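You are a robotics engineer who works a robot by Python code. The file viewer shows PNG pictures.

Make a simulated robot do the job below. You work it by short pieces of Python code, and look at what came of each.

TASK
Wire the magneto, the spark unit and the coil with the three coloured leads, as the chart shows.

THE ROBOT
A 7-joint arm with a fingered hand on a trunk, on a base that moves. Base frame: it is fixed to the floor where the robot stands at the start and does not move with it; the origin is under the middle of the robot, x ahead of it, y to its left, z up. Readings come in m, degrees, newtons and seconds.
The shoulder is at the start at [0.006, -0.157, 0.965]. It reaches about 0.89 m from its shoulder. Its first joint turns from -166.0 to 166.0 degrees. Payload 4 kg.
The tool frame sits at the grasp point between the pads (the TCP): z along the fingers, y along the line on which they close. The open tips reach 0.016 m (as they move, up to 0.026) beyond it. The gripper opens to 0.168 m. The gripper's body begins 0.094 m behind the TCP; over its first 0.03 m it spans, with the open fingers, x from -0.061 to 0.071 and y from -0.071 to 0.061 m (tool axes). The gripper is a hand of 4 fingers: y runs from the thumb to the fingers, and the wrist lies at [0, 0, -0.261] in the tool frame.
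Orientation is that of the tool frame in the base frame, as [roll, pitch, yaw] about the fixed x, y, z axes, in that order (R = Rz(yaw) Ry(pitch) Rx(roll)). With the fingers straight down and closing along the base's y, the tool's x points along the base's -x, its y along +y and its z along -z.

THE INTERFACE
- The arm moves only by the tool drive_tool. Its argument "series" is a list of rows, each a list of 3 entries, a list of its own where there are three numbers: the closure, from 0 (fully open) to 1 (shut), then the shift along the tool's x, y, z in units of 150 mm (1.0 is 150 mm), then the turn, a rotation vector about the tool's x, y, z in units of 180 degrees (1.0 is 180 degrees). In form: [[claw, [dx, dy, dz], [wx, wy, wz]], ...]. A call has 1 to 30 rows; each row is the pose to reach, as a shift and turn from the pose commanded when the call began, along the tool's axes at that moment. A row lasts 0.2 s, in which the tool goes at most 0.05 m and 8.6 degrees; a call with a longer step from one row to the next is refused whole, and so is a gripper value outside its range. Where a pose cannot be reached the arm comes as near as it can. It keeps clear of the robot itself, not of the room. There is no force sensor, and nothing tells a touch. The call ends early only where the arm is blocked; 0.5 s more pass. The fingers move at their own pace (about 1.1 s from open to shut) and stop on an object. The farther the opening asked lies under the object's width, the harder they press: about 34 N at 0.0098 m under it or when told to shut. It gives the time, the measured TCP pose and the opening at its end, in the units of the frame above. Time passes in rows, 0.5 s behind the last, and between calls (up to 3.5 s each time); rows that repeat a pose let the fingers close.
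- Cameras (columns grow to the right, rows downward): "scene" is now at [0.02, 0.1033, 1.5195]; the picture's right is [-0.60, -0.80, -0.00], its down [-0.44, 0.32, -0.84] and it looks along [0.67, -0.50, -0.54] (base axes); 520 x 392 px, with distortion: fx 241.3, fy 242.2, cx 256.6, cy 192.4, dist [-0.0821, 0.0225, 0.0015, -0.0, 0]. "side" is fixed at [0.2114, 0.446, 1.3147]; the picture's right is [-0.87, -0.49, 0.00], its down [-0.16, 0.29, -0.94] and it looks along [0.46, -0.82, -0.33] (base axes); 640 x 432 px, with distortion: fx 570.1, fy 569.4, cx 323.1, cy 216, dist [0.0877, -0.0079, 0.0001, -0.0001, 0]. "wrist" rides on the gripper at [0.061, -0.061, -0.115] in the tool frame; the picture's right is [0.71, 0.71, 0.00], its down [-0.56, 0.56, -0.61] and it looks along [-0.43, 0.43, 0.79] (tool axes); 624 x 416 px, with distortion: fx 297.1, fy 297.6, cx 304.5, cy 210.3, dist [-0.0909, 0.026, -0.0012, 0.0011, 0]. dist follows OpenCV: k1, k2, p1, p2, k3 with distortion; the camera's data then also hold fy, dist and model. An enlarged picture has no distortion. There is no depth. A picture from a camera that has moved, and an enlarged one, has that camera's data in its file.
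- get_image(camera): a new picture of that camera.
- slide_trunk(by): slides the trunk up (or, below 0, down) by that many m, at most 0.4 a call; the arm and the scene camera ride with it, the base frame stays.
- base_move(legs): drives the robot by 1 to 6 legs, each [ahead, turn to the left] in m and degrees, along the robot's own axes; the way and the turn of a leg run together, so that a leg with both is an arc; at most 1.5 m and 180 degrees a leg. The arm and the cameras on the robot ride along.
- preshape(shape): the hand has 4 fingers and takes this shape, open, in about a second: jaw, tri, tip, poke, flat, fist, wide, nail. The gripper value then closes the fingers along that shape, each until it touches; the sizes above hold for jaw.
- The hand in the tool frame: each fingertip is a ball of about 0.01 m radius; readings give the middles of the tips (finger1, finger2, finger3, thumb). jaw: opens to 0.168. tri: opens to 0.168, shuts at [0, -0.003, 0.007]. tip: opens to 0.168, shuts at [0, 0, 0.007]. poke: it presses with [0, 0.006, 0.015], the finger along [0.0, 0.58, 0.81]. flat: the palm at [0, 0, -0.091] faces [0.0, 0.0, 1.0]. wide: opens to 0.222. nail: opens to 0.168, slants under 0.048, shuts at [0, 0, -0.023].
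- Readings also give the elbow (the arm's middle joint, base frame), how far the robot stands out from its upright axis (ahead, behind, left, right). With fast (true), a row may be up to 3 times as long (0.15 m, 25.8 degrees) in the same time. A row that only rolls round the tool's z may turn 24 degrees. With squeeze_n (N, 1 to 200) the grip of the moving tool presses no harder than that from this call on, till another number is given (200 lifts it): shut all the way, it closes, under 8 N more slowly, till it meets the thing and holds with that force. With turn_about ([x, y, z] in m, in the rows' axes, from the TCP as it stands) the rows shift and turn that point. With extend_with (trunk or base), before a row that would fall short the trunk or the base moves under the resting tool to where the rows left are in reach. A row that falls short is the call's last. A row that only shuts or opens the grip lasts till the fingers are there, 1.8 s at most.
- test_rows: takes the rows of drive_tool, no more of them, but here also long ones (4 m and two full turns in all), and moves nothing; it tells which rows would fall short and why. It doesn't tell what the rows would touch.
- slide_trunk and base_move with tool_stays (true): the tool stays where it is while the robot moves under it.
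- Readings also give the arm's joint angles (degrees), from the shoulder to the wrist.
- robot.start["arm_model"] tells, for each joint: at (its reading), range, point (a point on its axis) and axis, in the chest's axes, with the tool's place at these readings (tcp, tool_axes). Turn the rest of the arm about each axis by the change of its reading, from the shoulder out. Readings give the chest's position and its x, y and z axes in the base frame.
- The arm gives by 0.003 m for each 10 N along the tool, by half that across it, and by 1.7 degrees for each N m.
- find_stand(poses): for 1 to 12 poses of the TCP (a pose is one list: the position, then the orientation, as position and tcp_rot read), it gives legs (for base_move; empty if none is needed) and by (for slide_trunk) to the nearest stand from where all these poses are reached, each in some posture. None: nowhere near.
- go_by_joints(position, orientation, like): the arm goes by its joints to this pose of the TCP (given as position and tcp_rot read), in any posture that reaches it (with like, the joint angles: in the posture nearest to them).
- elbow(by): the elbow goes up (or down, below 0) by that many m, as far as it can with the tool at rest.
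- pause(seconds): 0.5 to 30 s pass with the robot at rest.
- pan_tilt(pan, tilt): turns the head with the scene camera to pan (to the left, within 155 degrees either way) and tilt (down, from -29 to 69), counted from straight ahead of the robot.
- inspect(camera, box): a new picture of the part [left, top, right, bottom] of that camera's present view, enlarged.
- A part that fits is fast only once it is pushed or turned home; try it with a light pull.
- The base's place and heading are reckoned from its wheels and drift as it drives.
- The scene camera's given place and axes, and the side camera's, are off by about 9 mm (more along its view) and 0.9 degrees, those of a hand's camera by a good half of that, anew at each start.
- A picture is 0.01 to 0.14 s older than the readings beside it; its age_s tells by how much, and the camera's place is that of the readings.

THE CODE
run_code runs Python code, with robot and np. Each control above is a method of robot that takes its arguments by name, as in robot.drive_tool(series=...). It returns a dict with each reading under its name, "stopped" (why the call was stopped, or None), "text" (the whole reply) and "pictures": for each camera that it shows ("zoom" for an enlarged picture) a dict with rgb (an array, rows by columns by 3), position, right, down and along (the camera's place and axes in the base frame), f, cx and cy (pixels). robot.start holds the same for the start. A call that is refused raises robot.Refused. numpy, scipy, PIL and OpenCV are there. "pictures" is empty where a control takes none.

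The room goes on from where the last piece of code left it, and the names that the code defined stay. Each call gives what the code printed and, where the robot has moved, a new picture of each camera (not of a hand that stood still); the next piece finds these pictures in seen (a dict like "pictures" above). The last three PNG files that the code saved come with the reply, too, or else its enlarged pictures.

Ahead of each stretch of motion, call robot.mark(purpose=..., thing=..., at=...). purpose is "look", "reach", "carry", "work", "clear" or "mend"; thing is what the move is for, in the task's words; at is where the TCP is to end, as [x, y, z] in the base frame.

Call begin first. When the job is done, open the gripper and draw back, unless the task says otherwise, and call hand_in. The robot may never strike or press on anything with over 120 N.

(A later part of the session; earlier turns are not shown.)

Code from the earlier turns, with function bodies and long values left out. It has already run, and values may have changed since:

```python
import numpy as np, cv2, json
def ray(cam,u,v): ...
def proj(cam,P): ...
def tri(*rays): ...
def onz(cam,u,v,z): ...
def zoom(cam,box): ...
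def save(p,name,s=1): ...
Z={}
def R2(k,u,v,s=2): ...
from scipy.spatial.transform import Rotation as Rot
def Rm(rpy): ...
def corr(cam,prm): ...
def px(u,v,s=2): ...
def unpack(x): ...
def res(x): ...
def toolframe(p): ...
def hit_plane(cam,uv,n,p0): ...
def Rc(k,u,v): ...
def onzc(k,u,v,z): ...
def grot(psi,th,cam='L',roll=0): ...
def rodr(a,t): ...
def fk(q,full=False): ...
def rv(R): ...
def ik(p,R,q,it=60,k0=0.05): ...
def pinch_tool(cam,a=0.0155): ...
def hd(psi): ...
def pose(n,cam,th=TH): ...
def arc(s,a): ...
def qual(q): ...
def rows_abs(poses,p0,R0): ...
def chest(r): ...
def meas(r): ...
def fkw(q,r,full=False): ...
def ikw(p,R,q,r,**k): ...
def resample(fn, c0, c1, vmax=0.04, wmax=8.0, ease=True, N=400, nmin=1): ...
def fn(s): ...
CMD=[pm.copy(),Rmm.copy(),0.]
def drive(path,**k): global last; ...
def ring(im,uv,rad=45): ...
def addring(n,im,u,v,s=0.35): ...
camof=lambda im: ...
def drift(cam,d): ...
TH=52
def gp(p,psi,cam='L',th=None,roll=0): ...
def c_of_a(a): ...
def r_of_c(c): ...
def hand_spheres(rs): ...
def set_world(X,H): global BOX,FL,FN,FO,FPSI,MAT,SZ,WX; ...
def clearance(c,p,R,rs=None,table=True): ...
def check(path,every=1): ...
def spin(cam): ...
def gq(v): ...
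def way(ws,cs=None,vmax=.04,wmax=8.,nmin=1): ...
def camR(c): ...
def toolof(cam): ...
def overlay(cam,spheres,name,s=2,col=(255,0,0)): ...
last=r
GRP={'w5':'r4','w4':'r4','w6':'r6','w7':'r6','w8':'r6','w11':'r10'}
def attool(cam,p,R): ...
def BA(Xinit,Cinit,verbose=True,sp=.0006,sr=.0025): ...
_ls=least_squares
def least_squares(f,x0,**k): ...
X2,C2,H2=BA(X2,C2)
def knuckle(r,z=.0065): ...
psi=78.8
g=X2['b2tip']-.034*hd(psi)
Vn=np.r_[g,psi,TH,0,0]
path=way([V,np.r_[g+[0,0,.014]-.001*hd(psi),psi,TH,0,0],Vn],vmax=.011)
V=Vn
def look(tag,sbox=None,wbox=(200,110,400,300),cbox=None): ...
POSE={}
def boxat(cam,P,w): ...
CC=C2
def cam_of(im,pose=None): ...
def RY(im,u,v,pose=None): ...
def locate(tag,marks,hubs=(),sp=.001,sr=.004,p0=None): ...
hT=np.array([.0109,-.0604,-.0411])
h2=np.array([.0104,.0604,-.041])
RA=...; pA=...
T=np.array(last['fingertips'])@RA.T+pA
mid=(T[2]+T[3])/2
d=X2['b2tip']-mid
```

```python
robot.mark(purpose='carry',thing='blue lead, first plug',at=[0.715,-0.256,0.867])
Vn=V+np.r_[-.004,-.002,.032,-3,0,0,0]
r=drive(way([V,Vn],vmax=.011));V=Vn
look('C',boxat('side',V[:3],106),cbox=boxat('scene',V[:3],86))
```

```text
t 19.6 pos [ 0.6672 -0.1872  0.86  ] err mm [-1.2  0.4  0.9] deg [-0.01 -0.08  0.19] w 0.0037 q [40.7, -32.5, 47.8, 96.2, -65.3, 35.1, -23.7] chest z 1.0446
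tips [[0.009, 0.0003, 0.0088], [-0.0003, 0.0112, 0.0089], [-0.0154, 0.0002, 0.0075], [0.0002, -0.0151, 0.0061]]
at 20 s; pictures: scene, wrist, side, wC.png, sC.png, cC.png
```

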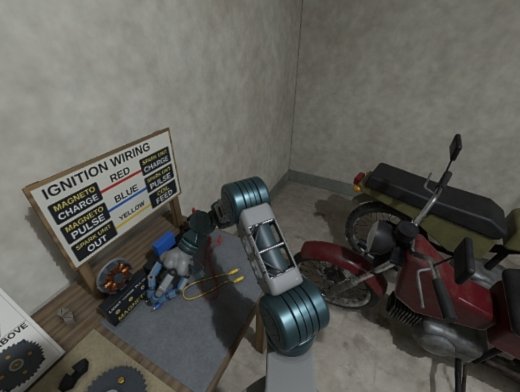

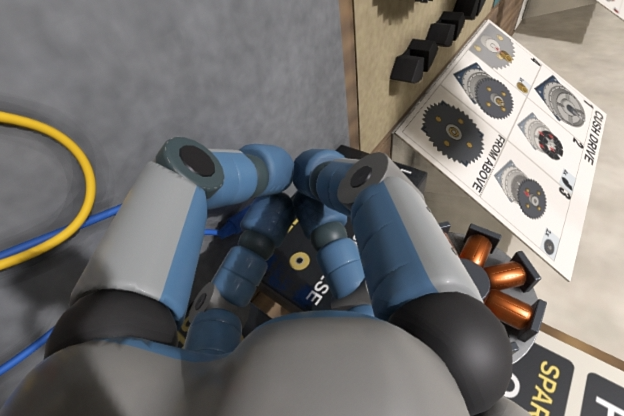

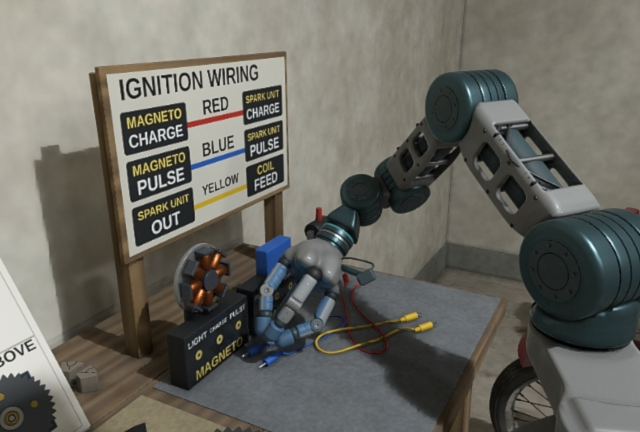

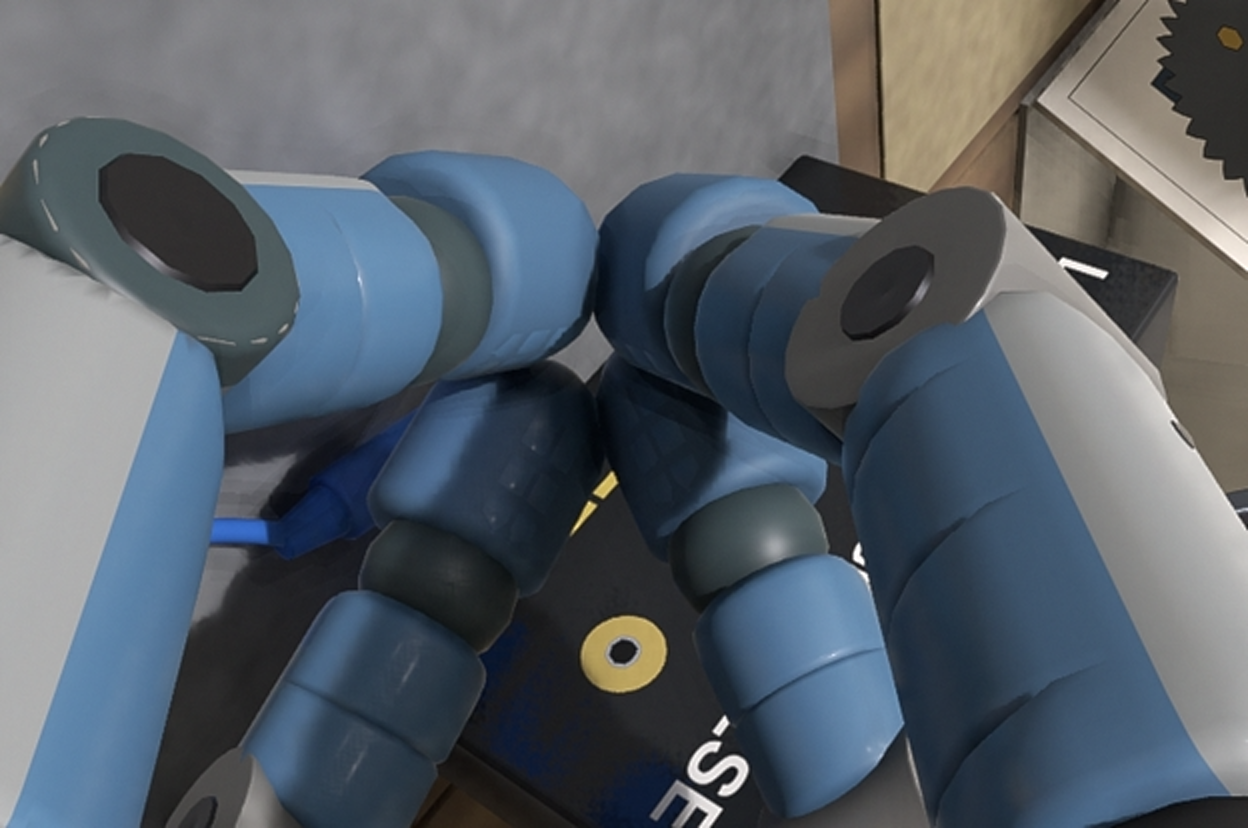

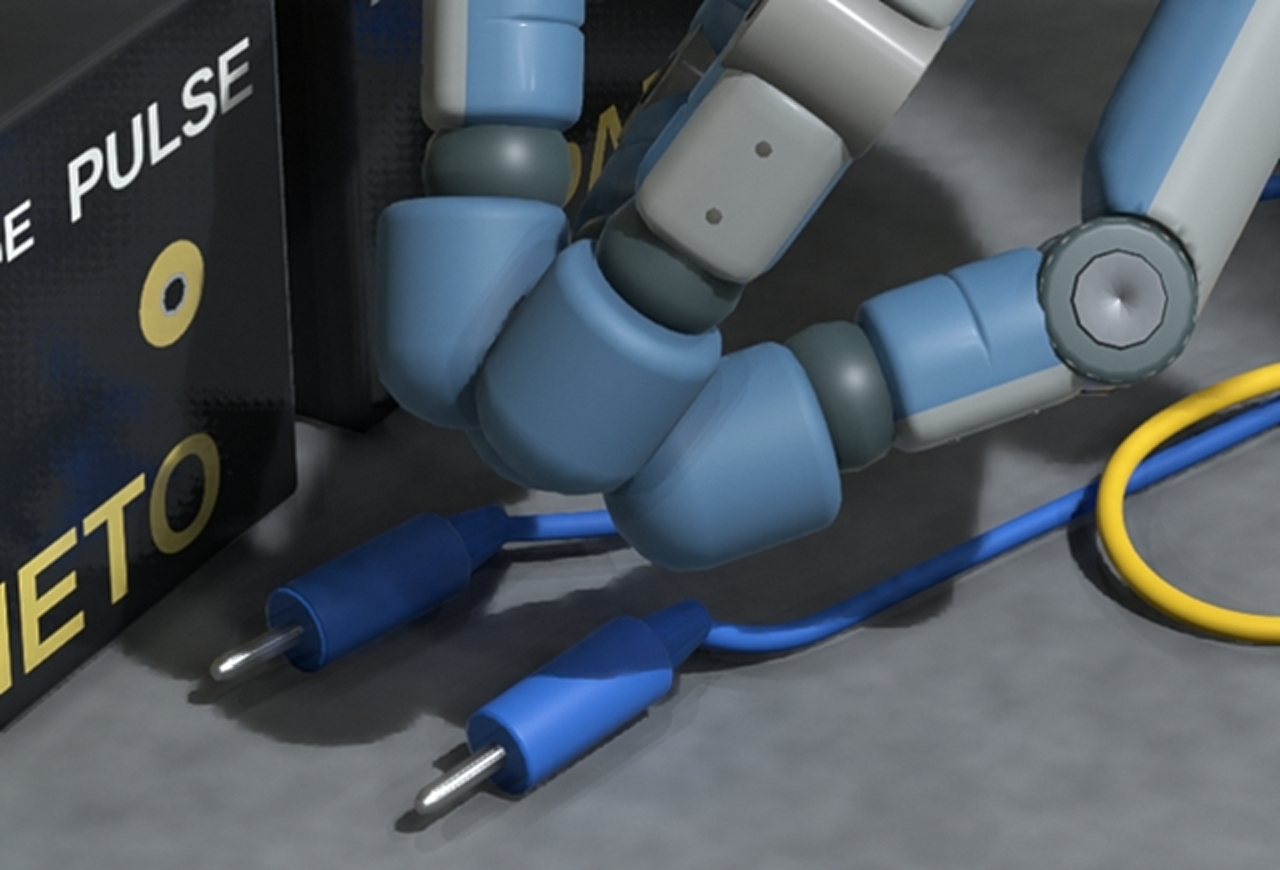

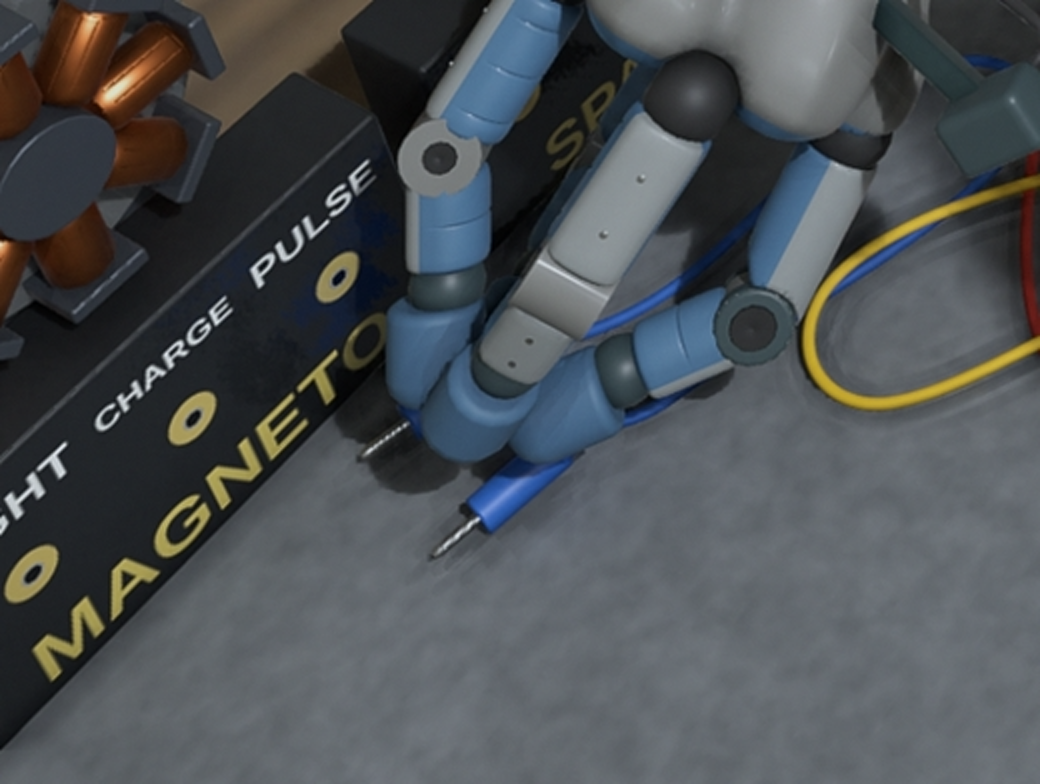

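```python
r=robot.pause(seconds=0.5);last=r;print(r['width'],r['fingertips'],r['position'])
kB=knuckle(.0193);print(kB)
pB,RB=locate('B',[('wB',X2['M_pulse'],759,775,1.),('wB',X2['M_charge'],922,552,1.)],[('sB',np.array([.0109,-kB[0],kB[1]]),1137,373,4)],sp=.002,sr=.005)
T=np.array(POSE['gB'][2]['fingertips'])@RB.T+pB;print(T,'height',T[:,2]-MAT)
for nm,a,b in (('tipA',RY('sA',453,651),RY('wA',605,246,(pA,RA))),('tipB',RY('sB',441,658),RY('wB',630,245,(pB,RB))),('tipC',RY('sC',417,808),RY('cC',432,559)),('b1C',RY('sC',213,674),RY('cC',358,461))): print(nm,tri(a,b))
for nm,o in (('hubB thumb',[RY('sB',1137,373),RY('wB',139,198,(pB,RB))]),):
    P_,e=tri(*o);print(nm,RB.T@(P_-pB),e)
def hubrz(im,u,v,fd,sd,hw,pose):
    p,R=pose;o,d=RY(im,u,v,pose);n=R@np.r_[sd,0];P_=R.T@(o+d*((p+hw*n-o)@n)/(d@n)-p);return P_[:2]@np.array(fd),P_[2]
for im,uv in (('wA',(60,150)),('wB',(139,198)),('wC',(178,222))): print(im,'thumb',hubrz(im,*uv,(0,-1),(1,0),.0109,POSE['g'+im[1]][:2]))
for im,uv in (('wA',(1092,151)),('wB',(1020,196)),('wC',(888,292))): print(im,'f1',hubrz(im,*uv,(1,0),(0,-1),.0104,POSE['g'+im[1]][:2]))
print([(x,knuckle(x)) for x in (.0264,.0193,.0153,.01)])
overlay(cam_of('sB'),[(t,.0095) for t in T],'o2.png');overlay(cam_of('wB',(pB,RB)),[(t,.0095) for t in T],'o1.png')
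```

```text
0.0 [[0.0106, -0.0001, 0.0092], [-0.0003, 0.0112, 0.0089], [-0.0117, -0.0002, 0.0098], [-0.0006, -0.0102, 0.0096]] [0.6672, -0.1871, 0.86]
[ 0.0543 -0.0398]
dev mm [-0.08  0.42  0.11] deg [ 0.06 -0.04  0.01] res [-0.3  0.3  0.4 -0.3  0.3 -0.3]
[[ 0.6617 -0.1689  0.8337]
 [ 0.6876 -0.1742  0.834 ]
 [ 0.6861 -0.1907  0.8119]
 [ 0.6581 -0.1852  0.8131]] height [0.0331 0.0335 0.0113 0.0125]
tipA (array([ 0.6785, -0.1566,  0.8053]), [2.0801320226939647e-05, 2.0801320226893935e-05])
tipB (array([ 0.6791, -0.1546,  0.8054]), [0.00024997514094558104, 0.00024997514094576763])
tipC (array([ 0.6772, -0.154 ,  0.8053]), [0.0004824317279210012, 0.00048243172792103255])
b1C (array([ 0.7167, -0.1635,  0.8073]), [0.0003178467510752047, 0.000317846751075125])
hubB thumb [ 0.0108 -0.054  -0.0394] [0.00014479523728245822, 0.00014479523728226038]
wA thumb (np.float64(0.059672392684511064), np.float64(-0.04062051161412612))
wB thumb (np.float64(0.053906134510039054), np.float64(-0.03969884983358977))
wC thumb (np.float64(0.05088939940525436), np.float64(-0.03924982520928888))
wA f1 (np.float64(0.060294951653739555), np.float64(-0.04129942147527647))
wB f1 (np.float64(0.054803048388781354), np.float64(-0.04017632444096293))
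wC f1 (np.float64(0.04325168342558754), np.float64(-0.039476638689203716))
[(0.0264, array([ 0.0596, -0.041 ])), (0.0193, array([ 0.0543, -0.0398])), (0.0153, array([ 0.0509, -0.0393])), (0.01, array([ 0.0462, -0.0389]))]
at 20 s; pictures: scene, wrist, side, o2.png, o1.png
```

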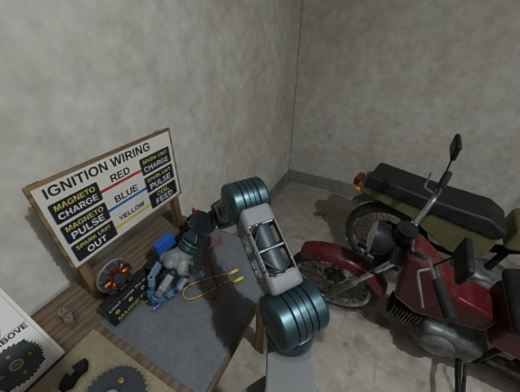

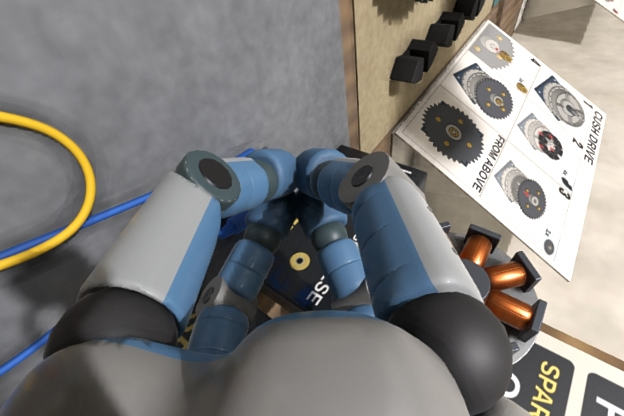

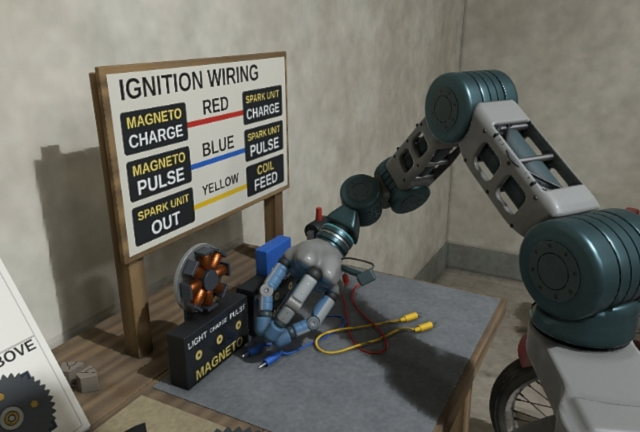

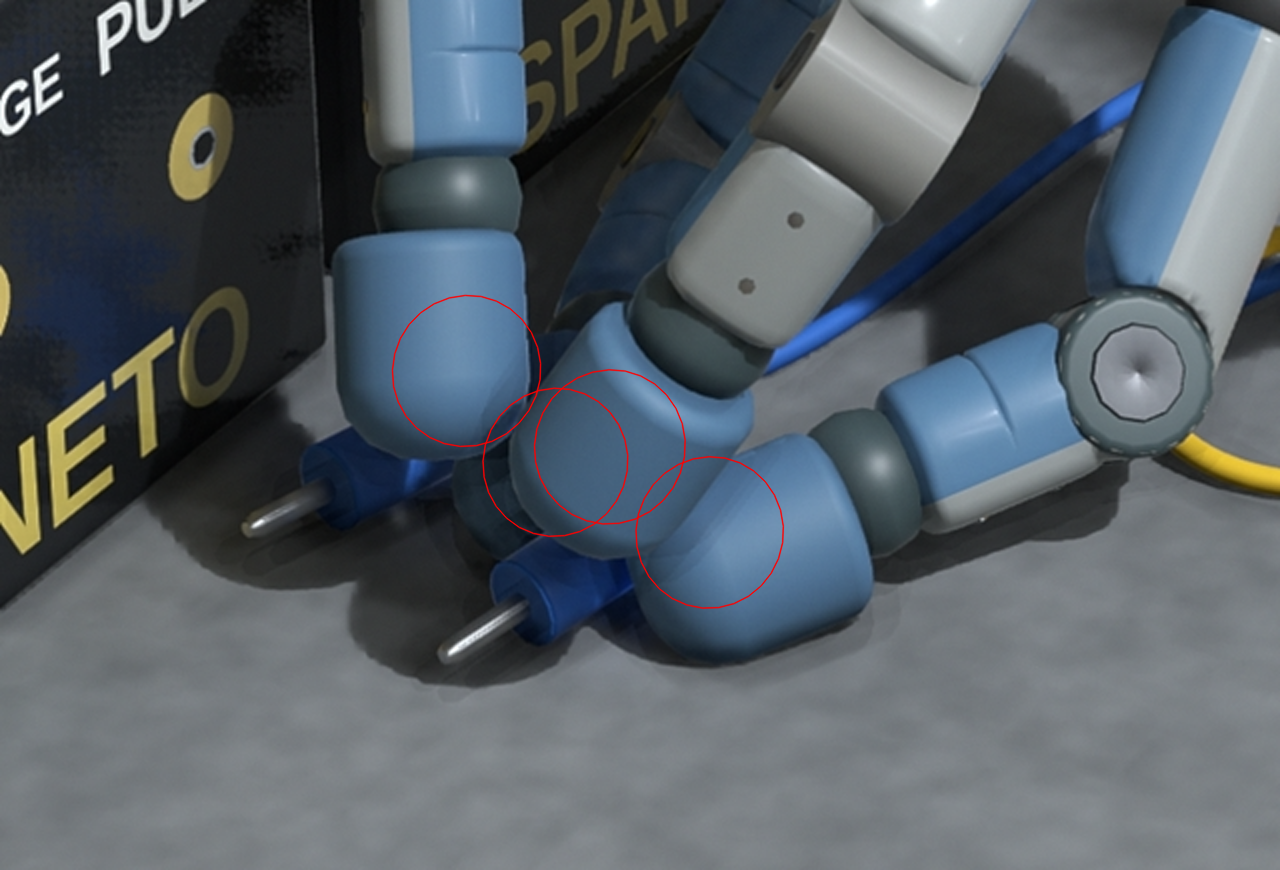

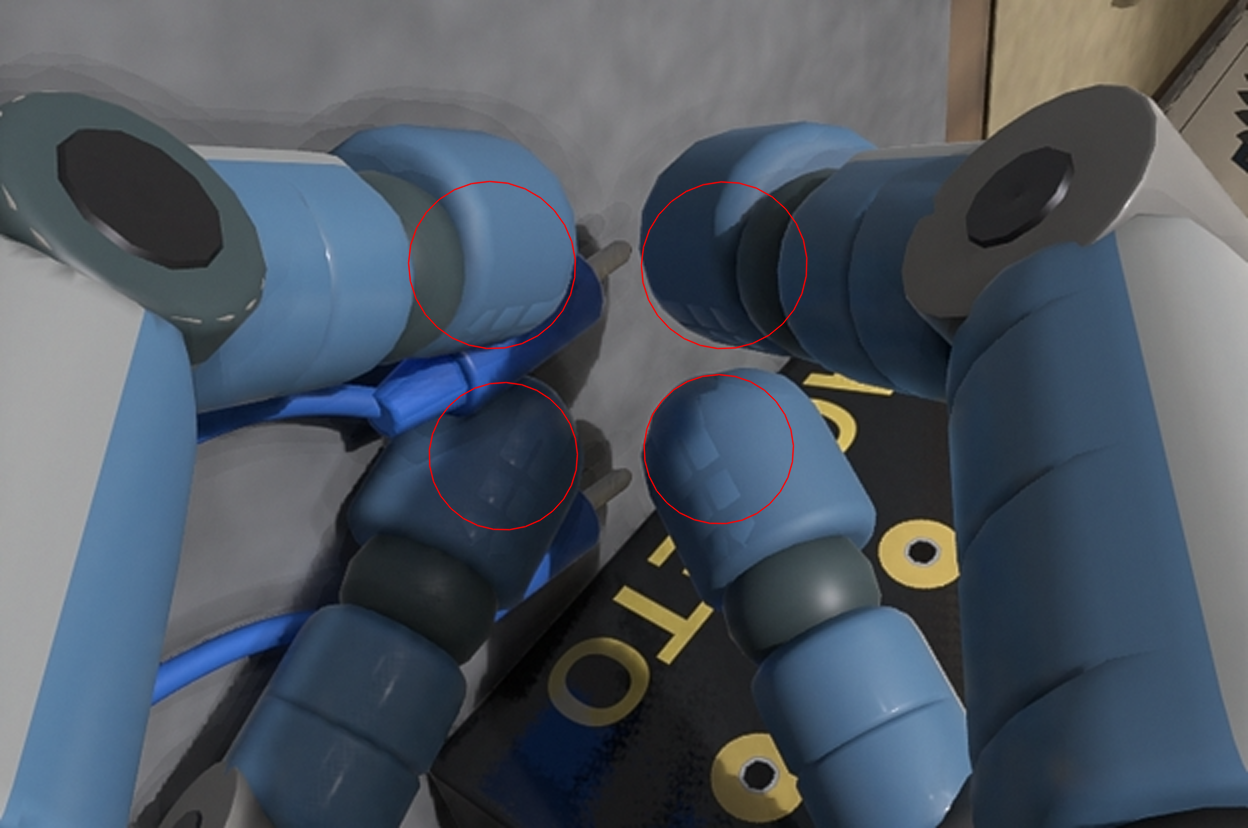

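```python
def onplane(im,u,v,z,pose=None):
    o,d=RY(im,u,v,pose);return o+d*(z-o[2])/d[2]
tipb=onplane('sC',417,808,.8054);backb=onplane('sC',708,626,.8072);print(tipb,backb,onplane('cC',432,559,.8054),onplane('s9',274,822,.8054),onplane('s9',502,682,.8072))
d=tipb-backb;psi=np.degrees(np.arctan2(d[1],d[0]));print(psi)
tipb=(tipb+onplane('cC',432,559,.8054))/2
g=tipb-.0345*hd(psi);g[2]=MAT+.0098;cpre=c_of_a(.018)
Vn=np.r_[g,psi,TH,0,0];print(Vn)
assert 74<psi<86
path=way([V,np.r_[g+[0,0,.014],psi,TH,0,0],Vn],vmax=.008)
path=[(cpre,p,R) for c,p,R in path]
robot.mark(purpose='mend',thing='blue lead, first plug',at=list(map(float,path[-1][1])))
r=drive(path);V=Vn
Vn=V+np.r_[0,0,-.002,0,0,0,0];pe,Re=gq(Vn)
r=drive([(1.,(CMD[0]+pe)/2,Re)]+[(1.,pe,Re)]*9,squeeze_n=20);V=Vn
look('D',boxat('side',g+[0,0,.01],106))
```

```text
[ 0.6778 -0.1541  0.8054] [ 0.6669 -0.2049  0.8072] [ 0.6766 -0.154   0.8054] [ 0.6783 -0.1565  0.8054] [ 0.667  -0.2067  0.8072]
77.8973408997562
[ 0.67   -0.1878  0.8103 77.8973 52.      0.      0.    ]
t 21.7 pos [ 0.6693 -0.1827  0.8307] err mm [-1.5  1.2  3.8] deg [ 0.04 -0.26  0.08] w 0.0311 q [39.5, -31.9, 53.0, 93.8, -64.0, 34.7, -27.5] chest z 1.0444
tips [[0.025, -0.0002, 0.0075], [-0.0003, 0.0271, 0.0071], [-0.0244, 0.0007, 0.0058], [-0.0003, -0.0236, 0.0058]]
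t 24.1 pos [ 0.6685 -0.181   0.8265] err mm [-2.3  2.9  1.6] deg [ 0.05 -0.13  0.04] w 0.0087 q [39.5, -32.0, 53.4, 93.9, -63.6, 34.5, -27.8] chest z 1.046
tips [[0.0102, -0.0001, 0.0094], [-0.0001, 0.0076, 0.0087], [-0.0178, 0.0001, 0.0064], [0.0004, -0.0177, 0.0063]]
at 24 s; pictures: scene, wrist, side, wD.png, sD.png
```

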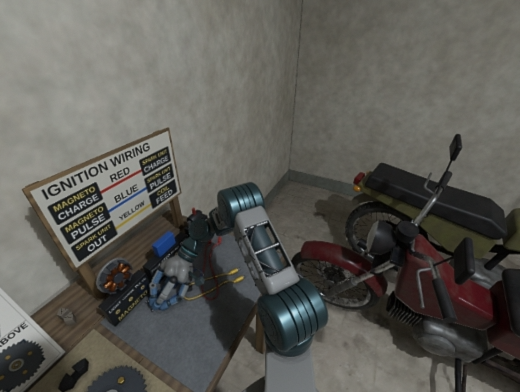

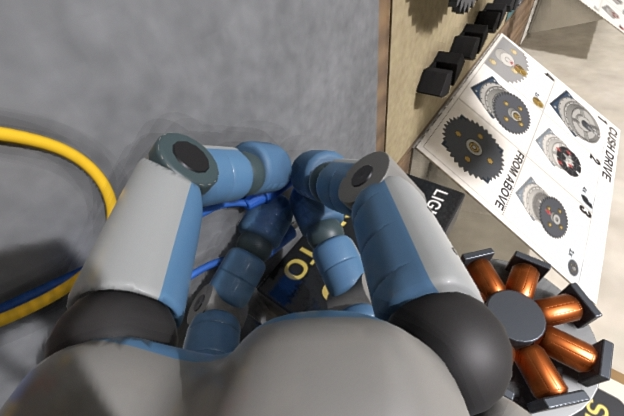

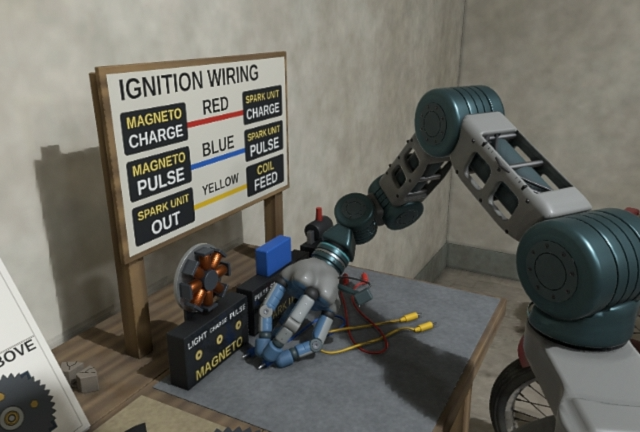

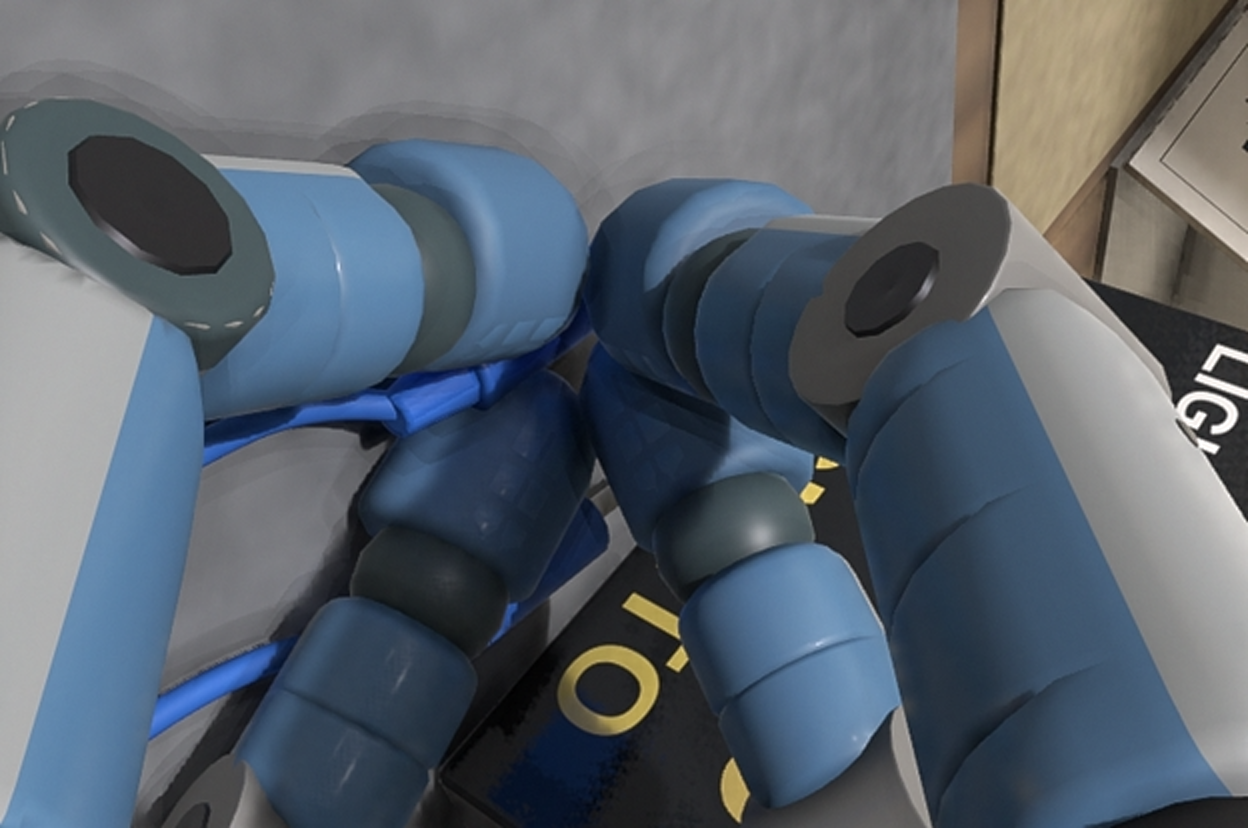

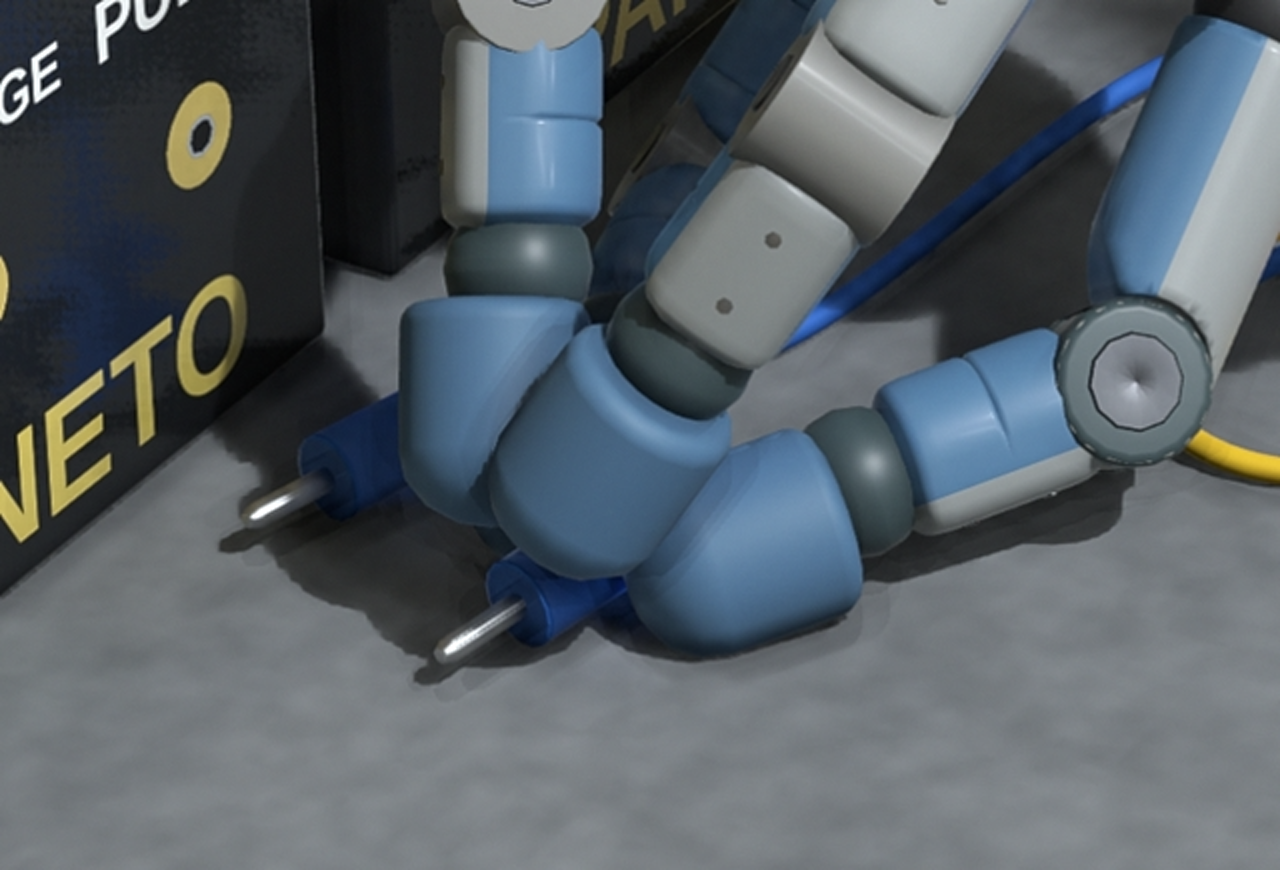

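```python
robot.mark(purpose='carry',thing='blue lead, first plug',at=[0.715,-0.256,0.867])
Vn=V+np.r_[-.003,-.002,.026,-2,0,0,0]
r=drive(way([V,Vn],vmax=.007));V=Vn
look('E',boxat('side',V[:3],106),cbox=boxat('scene',V[:3],86))
```

```text
t 25.6 pos [ 0.6659 -0.1844  0.852 ] err mm [-2.   1.5  1.1] deg [-0.01 -0.08  0.19] w 0.0014 q [40.6, -32.6, 48.3, 97.2, -64.2, 34.3, -25.3] chest z 1.046
tips [[0.01, 0.0006, 0.0087], [0.0, 0.01, 0.0093], [-0.0131, -0.0001, 0.0068], [-0.0004, -0.0127, 0.0072]]
at 26 s; pictures: scene, wrist, side, wE.png, sE.png, cE.png
```

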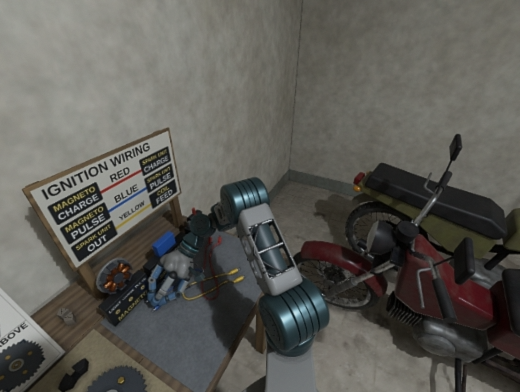

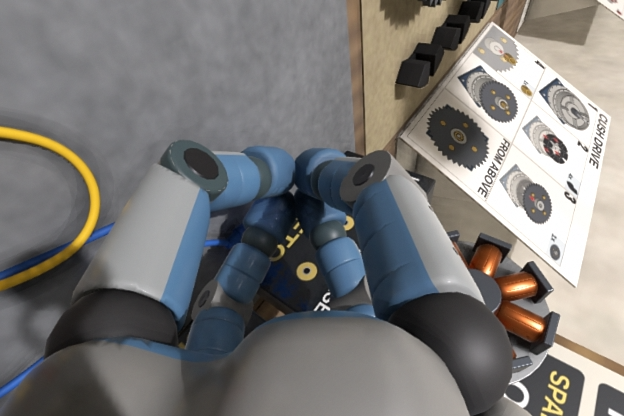

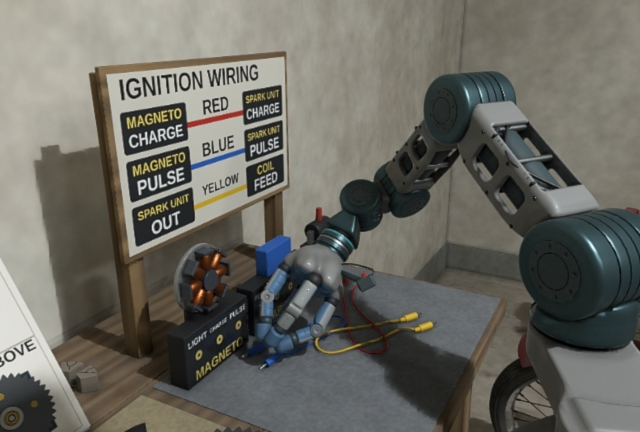

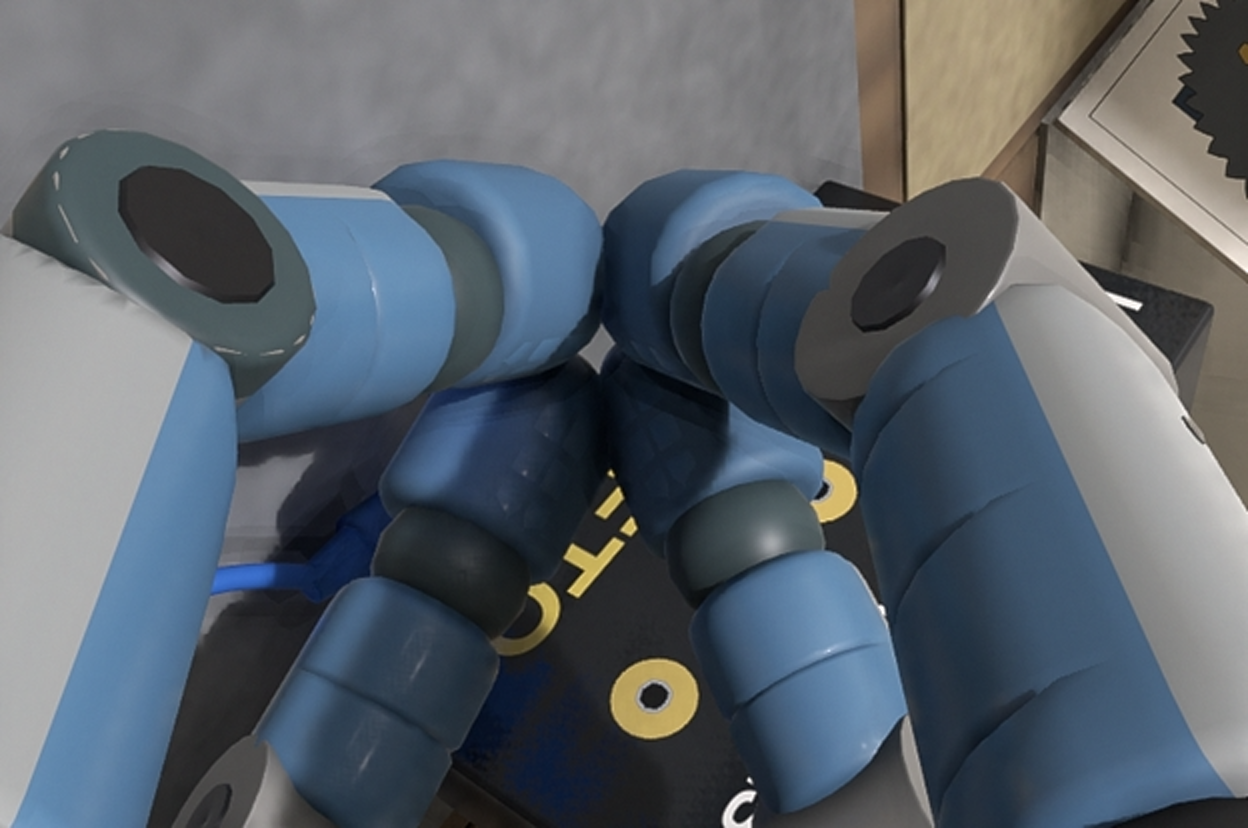

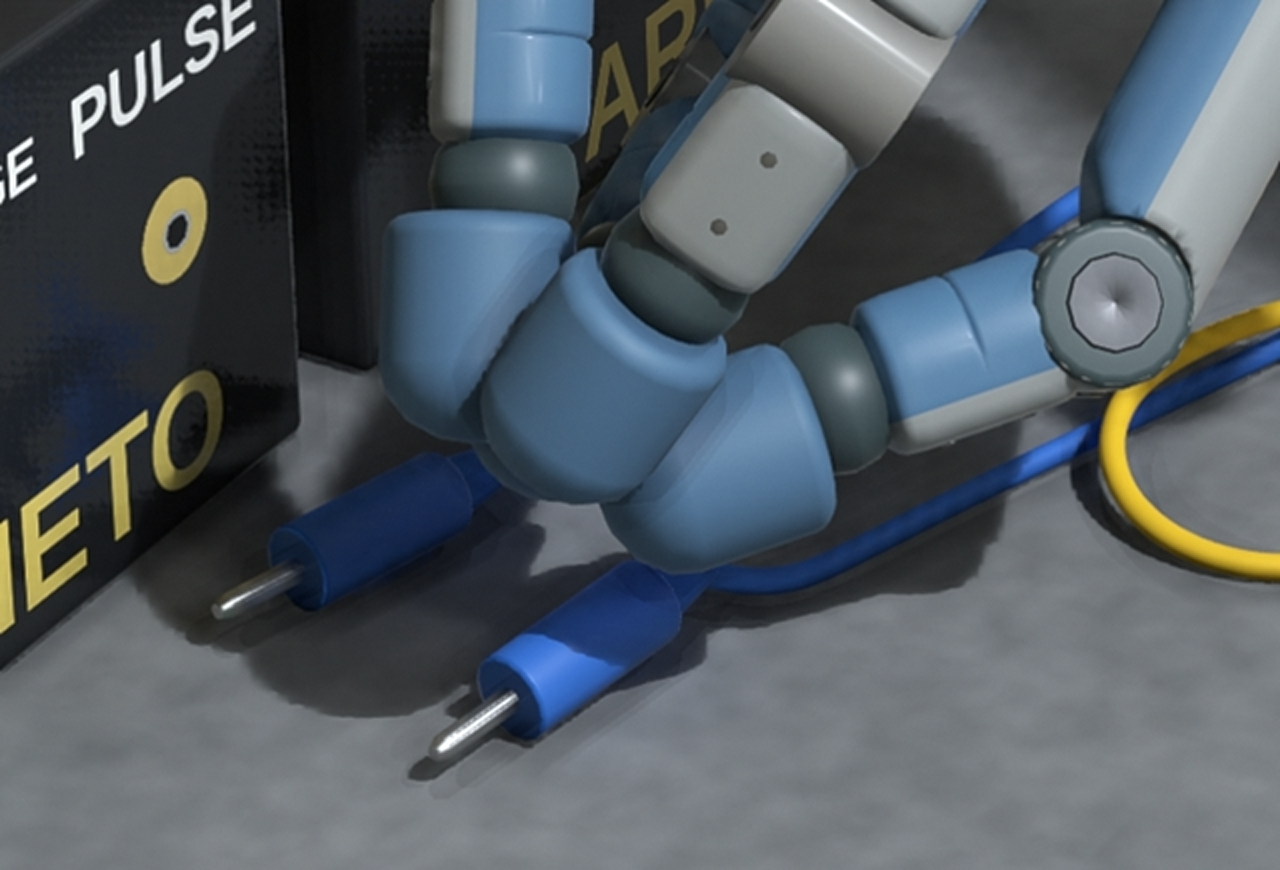

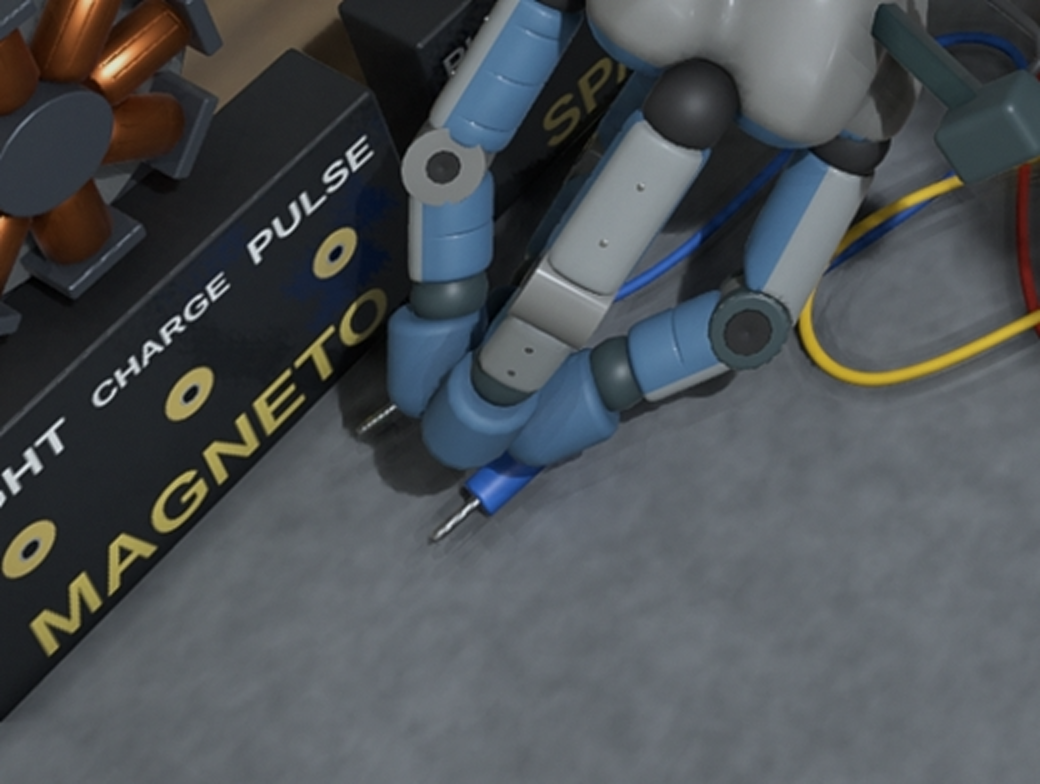

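```python
tipb=(onplane('sE',432,752,.8054)+onplane('cE',431,543,.8054))/2
print(onplane('sE',432,752,.8054),onplane('cE',431,543,.8054),onplane('sD',437,657,.8054))
Z['sF']=zoom('side',[240,335,300,375]);save(Z['sF'],'sF.png',2)
print(Z['sF']['f'],np.linalg.norm(cam_of('sF')['position']-tipb))
kD=knuckle(.0178);pD,RD=locate('D',[],[('sD',np.array([.0109,-kD[0],kD[1]]),1136,381,2)],sp=.001,sr=.003)
T=np.array(POSE['gD'][2]['fingertips'])@RD.T+pD;print(T[2:],T[2:,2]-MAT)
```

```text
[ 0.6755 -0.1536  0.8054] [ 0.6743 -0.1525  0.8054] [ 0.6777 -0.1524  0.8054]
6107.4 0.9130178272809497
dev mm [-0.18 -0.2   0.12] deg [-0.  0.  0.] res [-0.1  0.1]
[[ 0.6824 -0.1893  0.8112]
 [ 0.6576 -0.1839  0.8115]] [0.0106 0.0109]
at 26 s; pictures: sF.png
```

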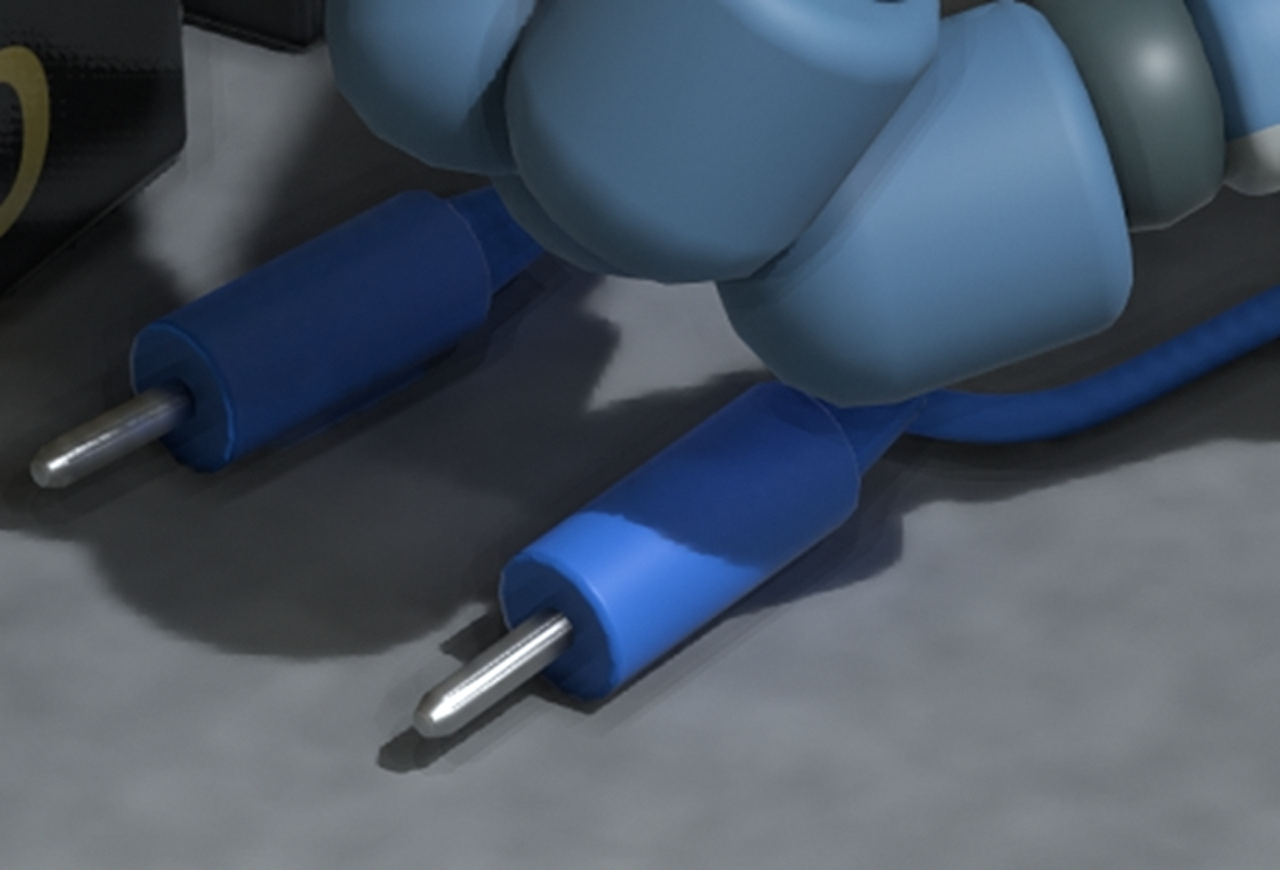

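```python
A_=onplane('sF',422,720,.8056);B_=onplane('sF',806,447,.8069);d=A_-B_;psi=np.degrees(np.arctan2(d[1],d[0]));print(A_,B_,psi)
psi+=0.5;assert 74<psi<90
g=tipb-.035*hd(psi);g[2]=MAT+.0092;cpre=c_of_a(.0166)
Vn=np.r_[g,psi,TH,0,0];print(Vn,cpre)
path=way([V,np.r_[g+[0,0,.013],psi,TH,0,0],Vn],vmax=.006)
path=[(cpre,p,R) for c,p,R in path]
robot.mark(purpose='mend',thing='blue lead, first plug',at=list(map(float,path[-1][1])))
r=drive(path);V=Vn
CG=1-2*(.0175-.0095)/.168
r=drive([(CG,CMD[0].copy(),CMD[1].copy())]*6,squeeze_n=2)
look('G',boxat('side',g+[0,0,.01],106))
```

```text
[ 0.6751 -0.1534  0.8056] [ 0.6695 -0.1945  0.8069] 82.17870802186401
[ 0.6705 -0.1878  0.8097 82.6787 52.      0.      0.    ] 0.8336197007691264
t 27.3 pos [ 0.6686 -0.1817  0.8293] err mm [-2.4  2.1  3. ] deg [0.06 0.   0.11] w 0.0271 q [36.7, -29.0, 55.8, 88.4, -67.2, 39.6, -26.5] chest z 1.0461
tips [[0.0224, 0.0004, 0.0072], [0.0, 0.023, 0.0075], [-0.0222, 0.0, 0.0062], [-0.0002, -0.0225, 0.0062]]
t 28.7 pos [ 0.6699 -0.1826  0.8264] err mm [-1.1  1.2  0.1] deg [-0.07 -0.02 -0.03] w 0.017 q [36.8, -29.2, 55.8, 88.6, -66.9, 39.4, -26.8] chest z 1.046
tips [[0.0137, 0.0001, 0.0056], [0.0006, 0.015, 0.0046], [-0.019, 0.0002, 0.0055], [0.0004, -0.0177, 0.0071]]
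at 29 s; pictures: scene, wrist, side, wG.png, sG.png
```

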